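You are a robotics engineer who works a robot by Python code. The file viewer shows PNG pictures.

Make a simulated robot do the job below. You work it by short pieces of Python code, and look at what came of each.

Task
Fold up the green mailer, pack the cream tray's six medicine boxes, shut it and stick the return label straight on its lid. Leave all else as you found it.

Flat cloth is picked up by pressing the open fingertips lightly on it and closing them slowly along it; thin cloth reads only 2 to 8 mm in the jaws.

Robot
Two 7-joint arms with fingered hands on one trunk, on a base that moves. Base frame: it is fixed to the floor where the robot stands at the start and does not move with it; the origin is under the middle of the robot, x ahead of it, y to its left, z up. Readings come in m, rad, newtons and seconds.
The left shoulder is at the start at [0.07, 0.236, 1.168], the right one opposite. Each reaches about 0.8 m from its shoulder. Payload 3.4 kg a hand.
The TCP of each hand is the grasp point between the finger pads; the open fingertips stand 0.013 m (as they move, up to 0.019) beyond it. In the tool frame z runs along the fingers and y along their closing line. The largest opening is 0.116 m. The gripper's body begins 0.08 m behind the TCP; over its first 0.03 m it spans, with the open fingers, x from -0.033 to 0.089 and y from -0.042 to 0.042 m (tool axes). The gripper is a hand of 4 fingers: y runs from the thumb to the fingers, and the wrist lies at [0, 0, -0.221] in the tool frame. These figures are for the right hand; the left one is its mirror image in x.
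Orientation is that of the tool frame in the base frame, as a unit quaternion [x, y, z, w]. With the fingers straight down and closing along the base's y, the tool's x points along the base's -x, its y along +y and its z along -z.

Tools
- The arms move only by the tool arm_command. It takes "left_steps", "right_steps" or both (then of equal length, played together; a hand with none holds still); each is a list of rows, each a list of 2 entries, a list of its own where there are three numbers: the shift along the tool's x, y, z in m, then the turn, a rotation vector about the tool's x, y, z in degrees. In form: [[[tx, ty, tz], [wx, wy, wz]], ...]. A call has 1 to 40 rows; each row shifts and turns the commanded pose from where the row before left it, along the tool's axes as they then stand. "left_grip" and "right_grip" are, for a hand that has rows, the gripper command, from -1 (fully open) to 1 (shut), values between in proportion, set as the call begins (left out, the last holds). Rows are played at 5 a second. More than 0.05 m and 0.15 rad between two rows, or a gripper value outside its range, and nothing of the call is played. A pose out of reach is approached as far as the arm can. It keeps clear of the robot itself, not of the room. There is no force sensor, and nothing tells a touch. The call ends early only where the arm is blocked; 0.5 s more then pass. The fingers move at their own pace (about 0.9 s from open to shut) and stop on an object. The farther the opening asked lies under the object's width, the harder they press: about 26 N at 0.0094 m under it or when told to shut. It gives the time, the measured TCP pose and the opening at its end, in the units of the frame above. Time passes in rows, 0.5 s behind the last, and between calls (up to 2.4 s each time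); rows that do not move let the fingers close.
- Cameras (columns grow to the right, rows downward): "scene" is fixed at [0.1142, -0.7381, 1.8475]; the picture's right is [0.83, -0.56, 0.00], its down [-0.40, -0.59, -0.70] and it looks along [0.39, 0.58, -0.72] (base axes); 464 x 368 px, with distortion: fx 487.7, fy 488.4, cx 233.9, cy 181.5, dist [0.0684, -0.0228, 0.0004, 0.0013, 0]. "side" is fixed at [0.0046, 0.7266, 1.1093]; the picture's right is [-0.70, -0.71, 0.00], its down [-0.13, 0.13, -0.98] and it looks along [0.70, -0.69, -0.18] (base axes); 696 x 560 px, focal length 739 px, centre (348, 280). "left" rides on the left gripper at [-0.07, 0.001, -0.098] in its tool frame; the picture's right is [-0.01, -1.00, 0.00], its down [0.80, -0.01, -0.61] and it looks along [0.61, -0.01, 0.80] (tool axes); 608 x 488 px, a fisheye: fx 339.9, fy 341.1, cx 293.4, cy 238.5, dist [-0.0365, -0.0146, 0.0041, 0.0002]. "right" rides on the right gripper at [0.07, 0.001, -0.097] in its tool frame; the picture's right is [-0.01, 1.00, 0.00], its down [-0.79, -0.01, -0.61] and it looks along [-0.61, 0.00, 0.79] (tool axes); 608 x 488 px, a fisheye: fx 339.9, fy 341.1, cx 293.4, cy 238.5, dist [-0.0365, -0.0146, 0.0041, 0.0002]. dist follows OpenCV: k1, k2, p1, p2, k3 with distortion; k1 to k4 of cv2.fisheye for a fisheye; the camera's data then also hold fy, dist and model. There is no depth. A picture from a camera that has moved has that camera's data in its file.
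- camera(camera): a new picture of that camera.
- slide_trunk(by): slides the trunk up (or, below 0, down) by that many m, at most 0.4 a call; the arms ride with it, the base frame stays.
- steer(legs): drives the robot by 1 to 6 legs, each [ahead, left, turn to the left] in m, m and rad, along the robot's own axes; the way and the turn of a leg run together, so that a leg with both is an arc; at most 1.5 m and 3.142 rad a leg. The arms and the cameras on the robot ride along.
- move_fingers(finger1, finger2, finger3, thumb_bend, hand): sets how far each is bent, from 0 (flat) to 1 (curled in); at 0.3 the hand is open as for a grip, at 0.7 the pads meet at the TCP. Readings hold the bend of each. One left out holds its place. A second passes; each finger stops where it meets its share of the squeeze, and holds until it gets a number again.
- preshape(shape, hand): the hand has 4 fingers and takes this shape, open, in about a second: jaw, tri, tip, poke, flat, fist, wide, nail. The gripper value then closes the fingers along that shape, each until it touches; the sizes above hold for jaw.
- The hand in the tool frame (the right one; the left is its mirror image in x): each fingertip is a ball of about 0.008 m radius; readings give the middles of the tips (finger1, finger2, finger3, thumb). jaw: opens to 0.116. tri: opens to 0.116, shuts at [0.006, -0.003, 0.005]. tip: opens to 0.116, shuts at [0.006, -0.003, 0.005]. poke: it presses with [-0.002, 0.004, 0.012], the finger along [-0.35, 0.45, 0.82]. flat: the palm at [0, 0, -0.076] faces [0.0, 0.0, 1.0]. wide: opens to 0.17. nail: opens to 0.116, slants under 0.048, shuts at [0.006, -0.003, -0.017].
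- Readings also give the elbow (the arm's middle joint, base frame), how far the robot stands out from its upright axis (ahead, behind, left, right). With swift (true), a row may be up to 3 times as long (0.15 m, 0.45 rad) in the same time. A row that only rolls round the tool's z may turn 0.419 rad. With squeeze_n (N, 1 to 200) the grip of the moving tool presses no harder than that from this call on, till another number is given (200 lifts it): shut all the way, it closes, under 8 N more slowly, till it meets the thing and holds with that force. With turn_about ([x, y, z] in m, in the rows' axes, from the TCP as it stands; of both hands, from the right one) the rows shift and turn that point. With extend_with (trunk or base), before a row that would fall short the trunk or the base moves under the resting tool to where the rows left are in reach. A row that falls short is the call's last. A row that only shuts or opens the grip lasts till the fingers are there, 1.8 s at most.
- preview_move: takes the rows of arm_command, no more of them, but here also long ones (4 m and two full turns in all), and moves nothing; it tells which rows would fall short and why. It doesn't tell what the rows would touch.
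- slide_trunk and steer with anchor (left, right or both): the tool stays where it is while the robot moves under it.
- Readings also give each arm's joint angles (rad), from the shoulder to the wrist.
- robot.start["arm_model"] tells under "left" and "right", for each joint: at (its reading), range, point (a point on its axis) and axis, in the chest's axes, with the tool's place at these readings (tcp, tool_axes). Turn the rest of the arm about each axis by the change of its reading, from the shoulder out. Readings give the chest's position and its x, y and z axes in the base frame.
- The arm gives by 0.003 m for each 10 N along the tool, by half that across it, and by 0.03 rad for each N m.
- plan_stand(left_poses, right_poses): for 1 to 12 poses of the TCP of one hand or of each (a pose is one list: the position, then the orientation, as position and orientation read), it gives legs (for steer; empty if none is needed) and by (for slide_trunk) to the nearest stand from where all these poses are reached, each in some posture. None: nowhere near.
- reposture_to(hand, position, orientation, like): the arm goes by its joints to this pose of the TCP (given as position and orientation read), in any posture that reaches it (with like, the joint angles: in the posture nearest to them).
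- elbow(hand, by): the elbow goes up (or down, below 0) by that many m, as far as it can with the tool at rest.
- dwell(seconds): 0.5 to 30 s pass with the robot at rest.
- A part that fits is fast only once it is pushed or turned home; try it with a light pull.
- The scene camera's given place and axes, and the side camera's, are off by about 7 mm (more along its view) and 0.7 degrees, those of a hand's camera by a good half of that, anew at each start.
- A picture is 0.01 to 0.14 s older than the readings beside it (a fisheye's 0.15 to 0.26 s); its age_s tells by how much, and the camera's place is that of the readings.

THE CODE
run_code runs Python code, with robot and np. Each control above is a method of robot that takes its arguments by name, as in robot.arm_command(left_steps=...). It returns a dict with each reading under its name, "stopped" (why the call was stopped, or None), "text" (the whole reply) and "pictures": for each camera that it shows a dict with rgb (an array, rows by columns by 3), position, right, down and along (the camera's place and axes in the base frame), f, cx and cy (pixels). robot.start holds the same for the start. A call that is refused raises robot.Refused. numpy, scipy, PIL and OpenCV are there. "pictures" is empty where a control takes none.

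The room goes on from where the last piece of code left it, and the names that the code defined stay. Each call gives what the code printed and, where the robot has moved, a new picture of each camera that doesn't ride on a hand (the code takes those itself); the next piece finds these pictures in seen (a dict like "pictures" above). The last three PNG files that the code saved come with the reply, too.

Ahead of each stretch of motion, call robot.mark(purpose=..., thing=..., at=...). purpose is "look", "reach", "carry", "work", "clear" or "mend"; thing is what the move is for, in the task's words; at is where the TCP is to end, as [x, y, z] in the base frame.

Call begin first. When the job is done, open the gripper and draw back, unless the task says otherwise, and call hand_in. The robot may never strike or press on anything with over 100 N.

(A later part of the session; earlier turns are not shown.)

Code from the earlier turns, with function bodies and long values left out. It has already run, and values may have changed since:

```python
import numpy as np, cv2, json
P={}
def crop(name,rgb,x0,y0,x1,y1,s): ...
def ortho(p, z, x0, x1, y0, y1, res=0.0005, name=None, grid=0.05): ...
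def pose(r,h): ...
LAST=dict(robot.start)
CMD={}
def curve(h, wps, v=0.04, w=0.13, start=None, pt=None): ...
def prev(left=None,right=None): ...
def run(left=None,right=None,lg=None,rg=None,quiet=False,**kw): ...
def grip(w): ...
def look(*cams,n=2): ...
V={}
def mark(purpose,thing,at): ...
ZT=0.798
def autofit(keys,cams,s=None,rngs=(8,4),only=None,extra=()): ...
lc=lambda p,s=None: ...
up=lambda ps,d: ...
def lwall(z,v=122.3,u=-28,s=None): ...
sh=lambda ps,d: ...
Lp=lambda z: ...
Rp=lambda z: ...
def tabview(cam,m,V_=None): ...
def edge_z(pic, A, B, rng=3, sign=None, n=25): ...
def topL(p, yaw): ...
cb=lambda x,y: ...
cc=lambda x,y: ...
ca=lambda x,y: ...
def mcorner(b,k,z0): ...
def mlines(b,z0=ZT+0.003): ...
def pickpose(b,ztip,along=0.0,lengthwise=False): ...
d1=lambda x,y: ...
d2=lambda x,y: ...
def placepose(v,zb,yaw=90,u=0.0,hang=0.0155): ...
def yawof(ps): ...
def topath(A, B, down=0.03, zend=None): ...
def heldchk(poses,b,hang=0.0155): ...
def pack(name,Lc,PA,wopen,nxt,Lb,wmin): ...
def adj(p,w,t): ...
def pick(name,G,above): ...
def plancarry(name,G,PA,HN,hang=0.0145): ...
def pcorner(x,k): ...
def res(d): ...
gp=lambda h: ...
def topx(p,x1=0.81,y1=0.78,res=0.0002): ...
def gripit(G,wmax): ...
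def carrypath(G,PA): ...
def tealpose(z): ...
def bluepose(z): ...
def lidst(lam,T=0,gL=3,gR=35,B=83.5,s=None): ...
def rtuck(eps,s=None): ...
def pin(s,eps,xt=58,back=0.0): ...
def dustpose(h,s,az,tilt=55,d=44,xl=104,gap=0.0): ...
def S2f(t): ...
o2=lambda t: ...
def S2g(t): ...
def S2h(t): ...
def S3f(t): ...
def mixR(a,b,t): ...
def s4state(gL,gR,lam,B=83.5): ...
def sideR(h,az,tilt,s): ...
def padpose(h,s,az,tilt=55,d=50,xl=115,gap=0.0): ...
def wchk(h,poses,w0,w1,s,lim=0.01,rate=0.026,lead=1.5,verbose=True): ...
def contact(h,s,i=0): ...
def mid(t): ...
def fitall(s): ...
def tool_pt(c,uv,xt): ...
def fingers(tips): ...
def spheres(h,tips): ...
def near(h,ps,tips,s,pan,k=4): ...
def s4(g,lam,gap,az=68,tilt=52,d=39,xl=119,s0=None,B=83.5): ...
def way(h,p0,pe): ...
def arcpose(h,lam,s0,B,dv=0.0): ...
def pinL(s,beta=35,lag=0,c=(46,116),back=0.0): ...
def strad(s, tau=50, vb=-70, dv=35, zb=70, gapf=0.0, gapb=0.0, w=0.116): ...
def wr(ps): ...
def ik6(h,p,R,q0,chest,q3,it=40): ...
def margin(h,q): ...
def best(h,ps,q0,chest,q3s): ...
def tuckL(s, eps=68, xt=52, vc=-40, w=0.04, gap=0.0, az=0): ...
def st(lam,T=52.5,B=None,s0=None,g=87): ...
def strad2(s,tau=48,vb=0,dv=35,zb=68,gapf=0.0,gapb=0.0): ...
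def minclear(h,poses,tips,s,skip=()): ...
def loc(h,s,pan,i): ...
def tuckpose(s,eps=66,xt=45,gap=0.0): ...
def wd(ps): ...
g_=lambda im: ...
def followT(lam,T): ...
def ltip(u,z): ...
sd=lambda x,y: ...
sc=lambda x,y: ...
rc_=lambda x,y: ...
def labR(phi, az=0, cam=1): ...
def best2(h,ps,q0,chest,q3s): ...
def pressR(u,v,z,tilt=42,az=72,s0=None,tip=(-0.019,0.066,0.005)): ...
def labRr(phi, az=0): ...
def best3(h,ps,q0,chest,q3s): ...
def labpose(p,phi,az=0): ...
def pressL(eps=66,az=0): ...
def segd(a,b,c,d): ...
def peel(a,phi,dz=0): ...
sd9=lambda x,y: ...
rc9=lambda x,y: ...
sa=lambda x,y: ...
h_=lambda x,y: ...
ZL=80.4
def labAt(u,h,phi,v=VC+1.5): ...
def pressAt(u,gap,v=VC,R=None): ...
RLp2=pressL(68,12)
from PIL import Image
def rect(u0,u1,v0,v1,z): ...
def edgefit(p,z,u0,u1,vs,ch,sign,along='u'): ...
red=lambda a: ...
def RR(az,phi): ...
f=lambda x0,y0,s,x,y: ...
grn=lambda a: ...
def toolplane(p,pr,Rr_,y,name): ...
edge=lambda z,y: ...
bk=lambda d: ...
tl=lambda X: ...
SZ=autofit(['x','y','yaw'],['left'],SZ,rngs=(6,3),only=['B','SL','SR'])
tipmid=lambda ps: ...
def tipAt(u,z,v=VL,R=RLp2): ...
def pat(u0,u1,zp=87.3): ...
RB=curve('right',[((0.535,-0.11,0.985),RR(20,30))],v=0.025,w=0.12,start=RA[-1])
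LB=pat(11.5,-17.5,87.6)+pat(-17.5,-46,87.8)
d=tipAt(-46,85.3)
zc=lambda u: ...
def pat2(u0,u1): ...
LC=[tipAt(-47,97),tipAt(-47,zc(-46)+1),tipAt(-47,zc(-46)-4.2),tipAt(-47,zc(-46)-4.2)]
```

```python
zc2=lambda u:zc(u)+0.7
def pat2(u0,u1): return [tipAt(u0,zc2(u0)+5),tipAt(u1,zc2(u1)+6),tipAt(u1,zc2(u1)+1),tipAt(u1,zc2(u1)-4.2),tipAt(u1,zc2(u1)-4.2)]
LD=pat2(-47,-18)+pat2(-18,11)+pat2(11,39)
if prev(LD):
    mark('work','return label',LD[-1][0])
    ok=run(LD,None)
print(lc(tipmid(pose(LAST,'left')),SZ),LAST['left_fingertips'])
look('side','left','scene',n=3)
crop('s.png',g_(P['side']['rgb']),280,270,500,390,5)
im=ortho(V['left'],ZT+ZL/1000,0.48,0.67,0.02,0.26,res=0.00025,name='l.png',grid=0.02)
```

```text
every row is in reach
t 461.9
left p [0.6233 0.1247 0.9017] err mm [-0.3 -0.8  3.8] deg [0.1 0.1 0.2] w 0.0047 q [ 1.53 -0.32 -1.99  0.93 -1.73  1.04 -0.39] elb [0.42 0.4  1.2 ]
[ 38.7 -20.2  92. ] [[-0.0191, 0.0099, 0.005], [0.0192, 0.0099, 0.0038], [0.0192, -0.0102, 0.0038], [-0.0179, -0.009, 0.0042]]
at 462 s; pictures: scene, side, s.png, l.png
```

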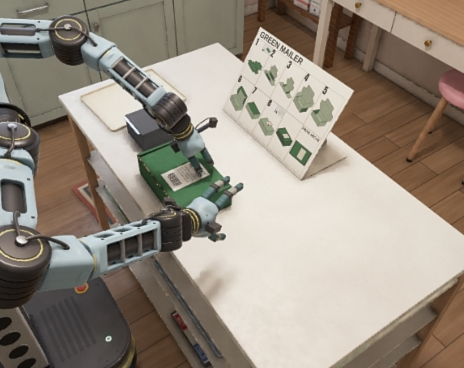

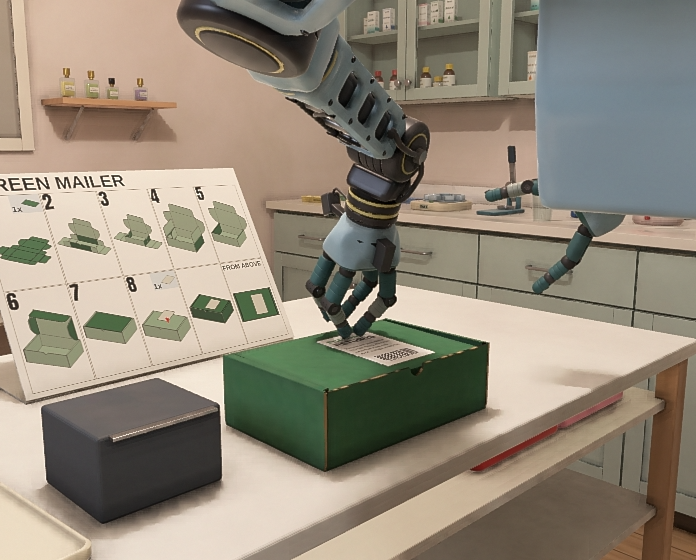

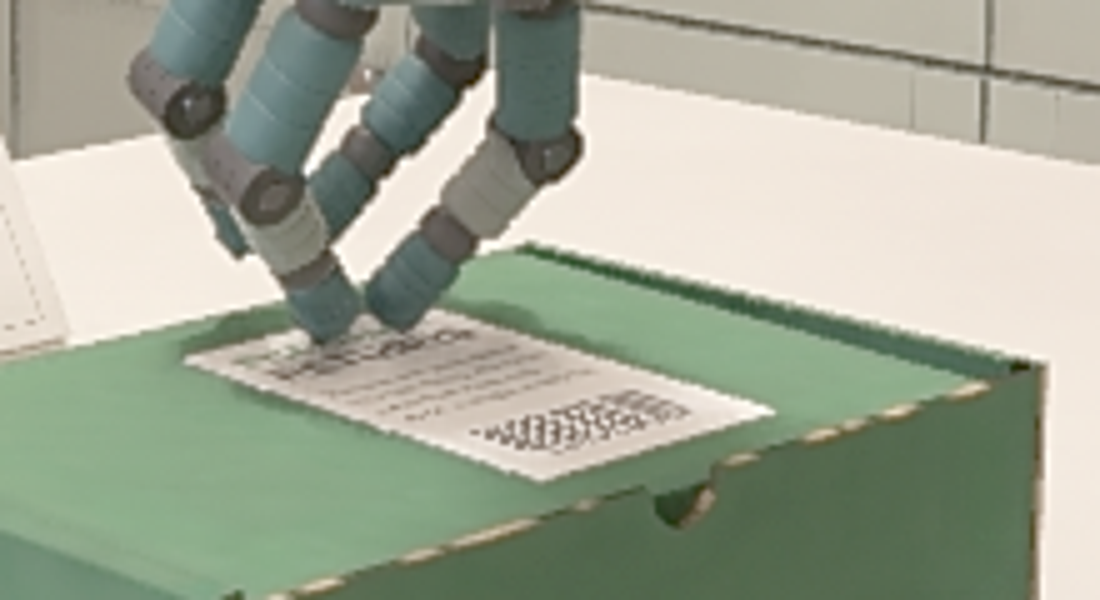

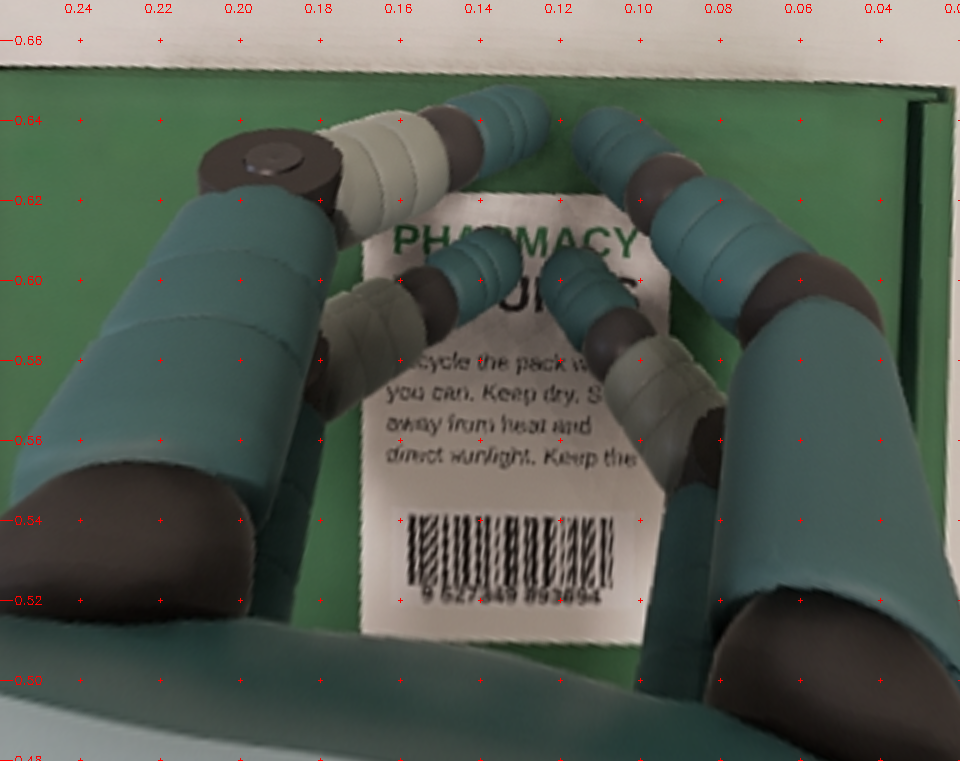

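```python
p,R=CMD['left']
up1=[(p+np.array([0,0,0.012]),R),(p+np.array([-0.002,0.003,0.04]),R)]
end=(np.array([0.56,0.22,1.09]),RLp2)
up2=curve('left',[(up1[-1][0]+np.array([-0.012,0.02,0.06]),R),end],v=0.035,start=up1[-1])
if prev(up1+up2):
    mark('clear','return label',end[0])
    ok=run(up1,None,quiet=True) and run(up2,None,lg=-1)
look('side','left','scene','right',n=4)
crop('s.png',g_(P['side']['rgb']),200,280,510,490,3.6)
Image.fromarray(P['left']['rgb']).resize((1216,976),Image.BICUBIC).save('l.png')
crop('sc.png',g_(P['scene']['rgb']),70,50,260,250,5)
```

```text
every row is in reach
t 464.8
left p [0.5616 0.2214 1.0876] err mm [ 1.6  1.4 -2.4] deg [ 0.1 -0.2  0.2] w 0.1151 q [ 1.97  0.18 -1.75  1.72 -1.58  1.32 -0.22] elb [0.42 0.54 1.33]
at 465 s; pictures: scene, side, s.png, l.png, sc.png
```

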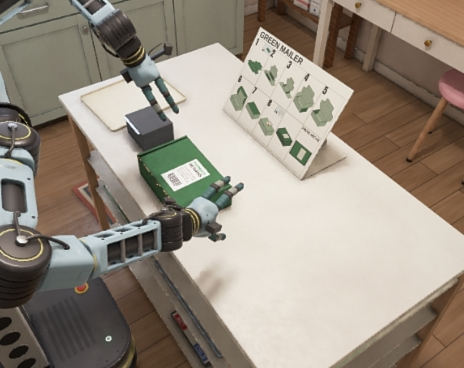

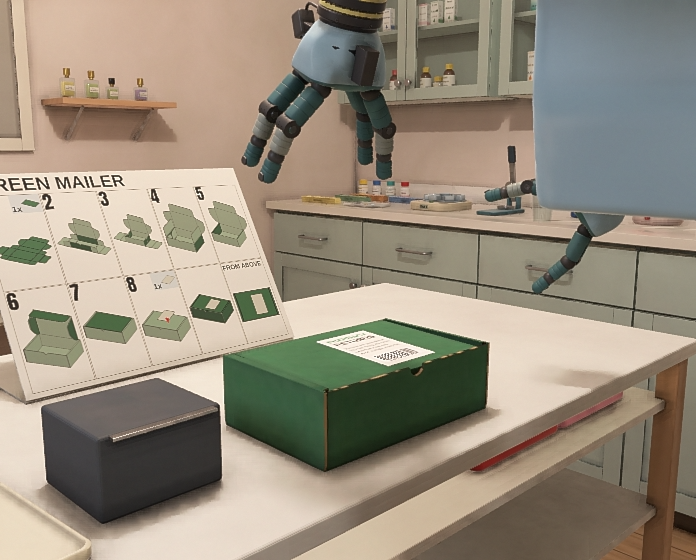

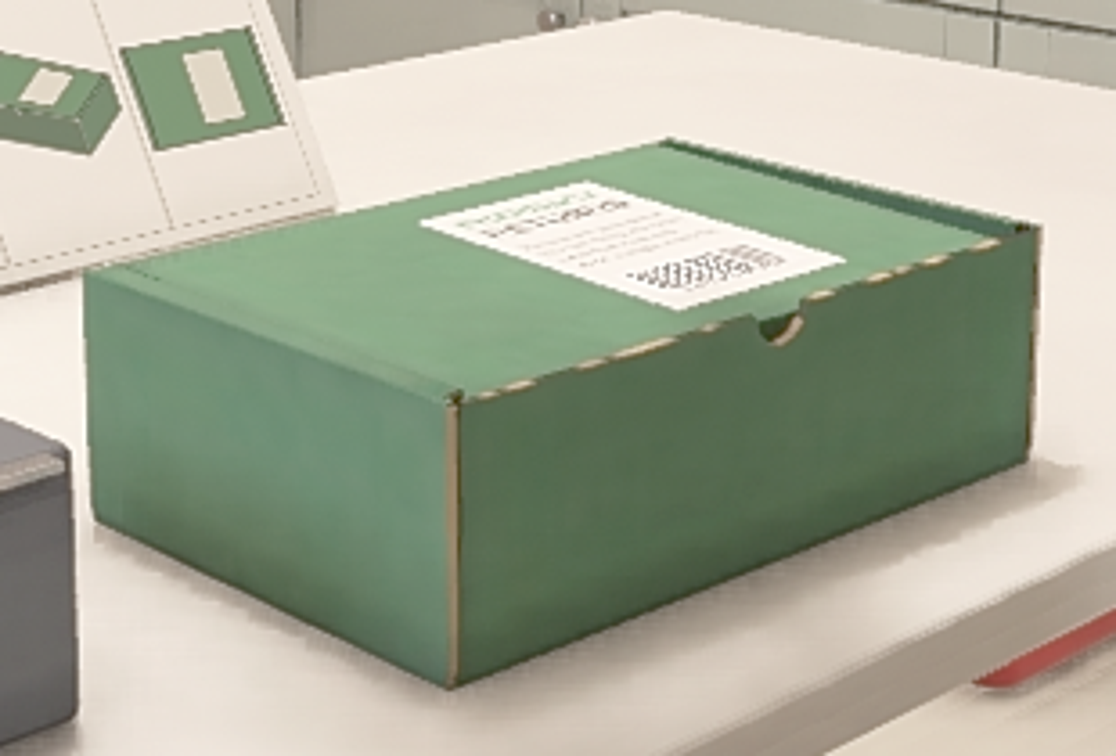

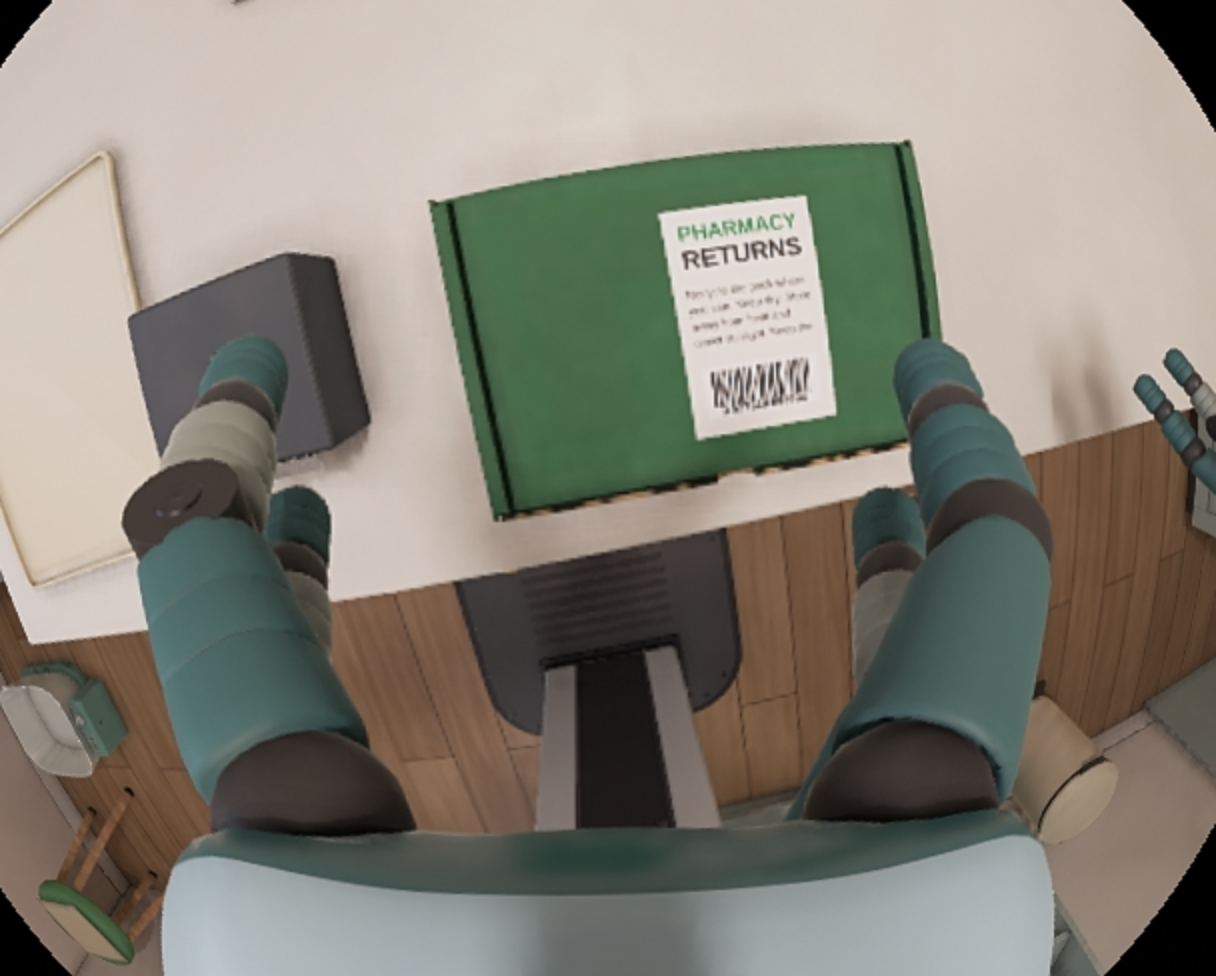

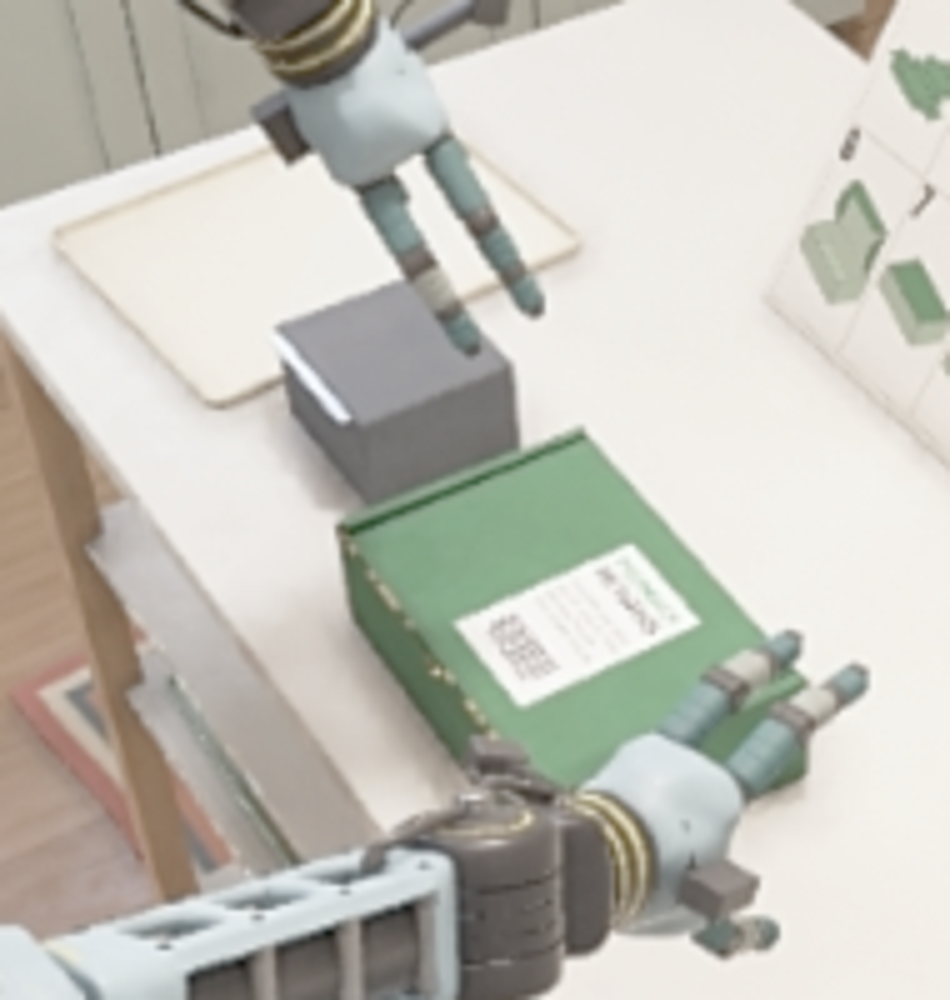

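```python
SZ=autofit(['x','y','yaw'],['left'],SZ,rngs=(6,3),only=['B','SL','SR']); BX=SZ
z=ZL-1.5
print('label far',edgefit(V['left'],z,45,62,np.arange(-50,13,5.),red,-1))
print('label near',edgefit(V['left'],z,-70,-52,np.arange(-50,13,5.),red,1))
print('label left',edgefit(V['left'],z,12,28,np.arange(-52,48,8.),red,-1,along='v'))
print('label right',edgefit(V['left'],z,-66,-50,np.arange(-52,48,8.),red,1,along='v'))
print('box back',edgefit(V['left'],ZL,74,92,np.arange(-110,111,20.),red,1))
im=ortho(V['left'],ZT+z/1000,0.47,0.68,0.0,0.30,res=0.0003,name='l.png',grid=0)
S0=robot.start['pictures']
for c,nm,k in (('scene','sc.png',1.5),('side','s.png',1.0)):
    a=np.hstack([S0[c]['rgb'],P[c]['rgb']]); Image.fromarray(a).resize((int(a.shape[1]*k),int(a.shape[0]*k)),Image.BICUBIC).save(nm)
```

```text
['left'] 44 {'x': 0.5687, 'y': 0.1539, 'yaw': -1.1}
label far (np.float64(-0.57), 55.5, array([ 0.2, -0.1, -0.4, -0. ,  0.2, -0. , -0.1,  0.2, -0.1, -0.2,  0.2,  0.1, -0.2]))
label near (np.float64(-0.2), -59.6, array([-0.3,  0.3, -0.1,  0.1, -0. , -0.3,  0.4,  0. ,  0. ,  0. , -0.2,  0.4, -0.3]))
label left (np.float64(0.11), 18.3, array([ 0.2,  0.1,  0. , -0.4,  0.1,  0.1,  0.3, -0.3, -0.3, -0.3, -0. ,  0.3,  0.2]))
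label right (np.float64(-0.18), -58.8, array([-0.2,  0.2,  0. , -0.1,  0.3, -0.4,  0.3, -0.1,  0.2, -0.2,  0. ,  0.1, -0.1]))
box back (np.float64(0.03), 82.0, array([ 0.4, -0. , -0.1, -0.2,  0.1,  0.1, -0.3, -0.4, -0.2,  0.3,  0.4, -0. ]))
at 465 s; pictures: l.png, sc.png, s.png
```

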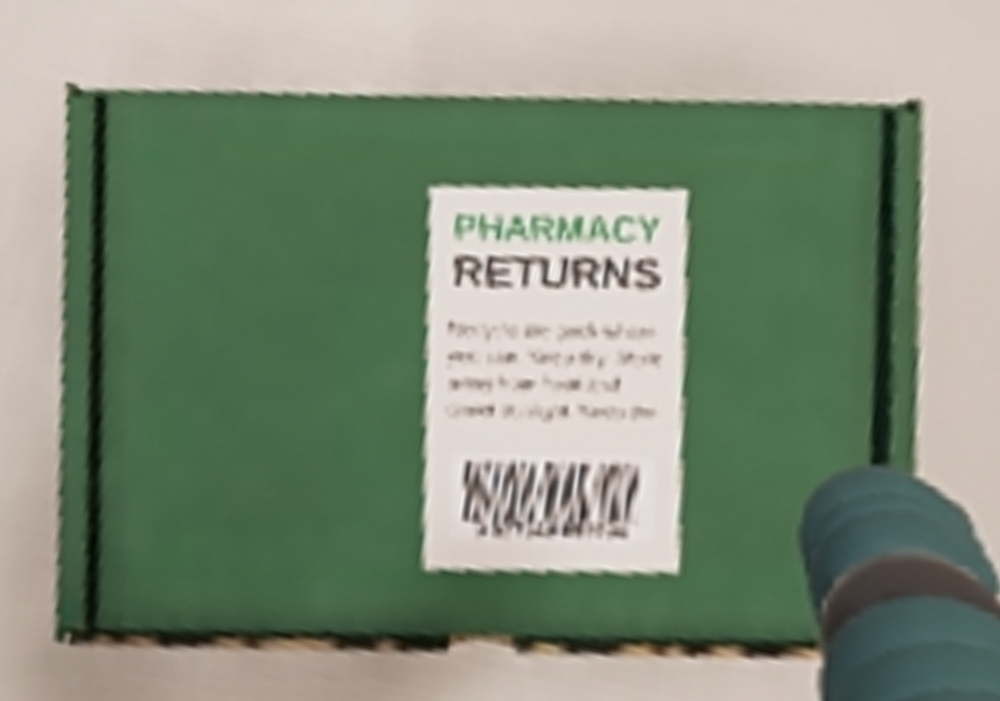

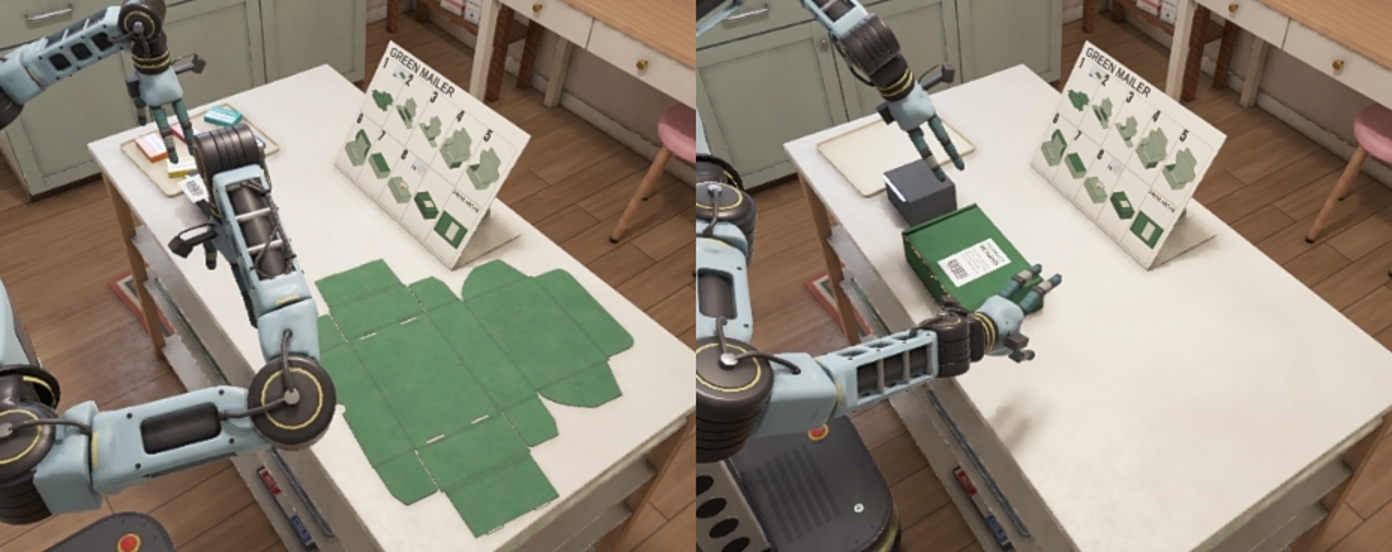

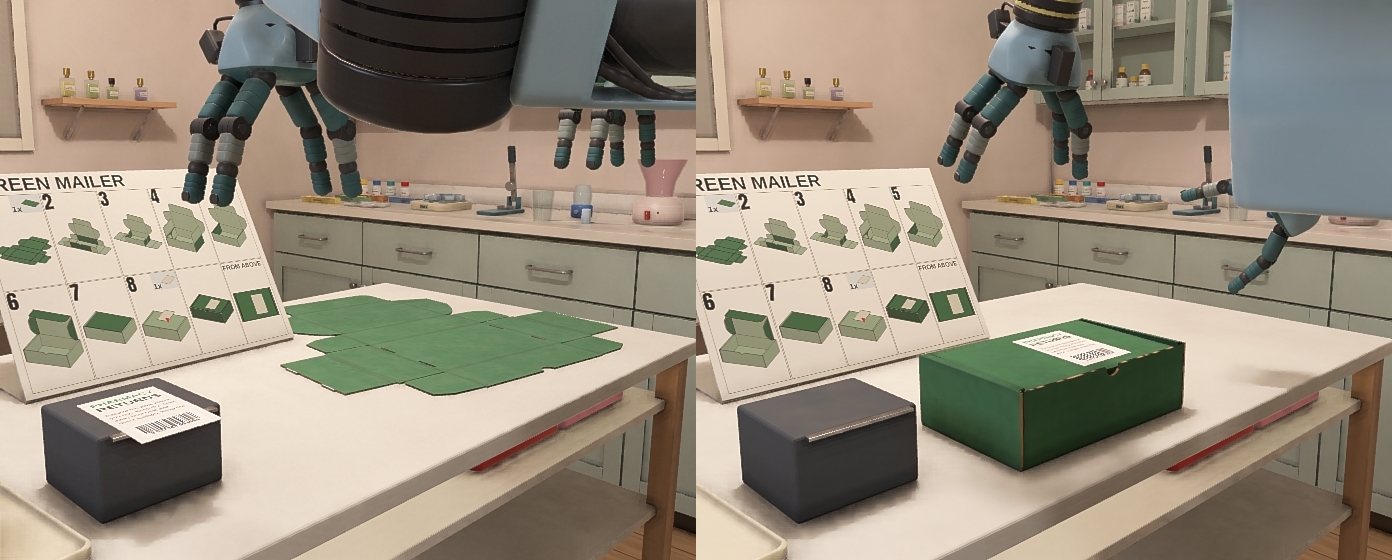

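Request:
hand_in()

```text
Handed in.
```

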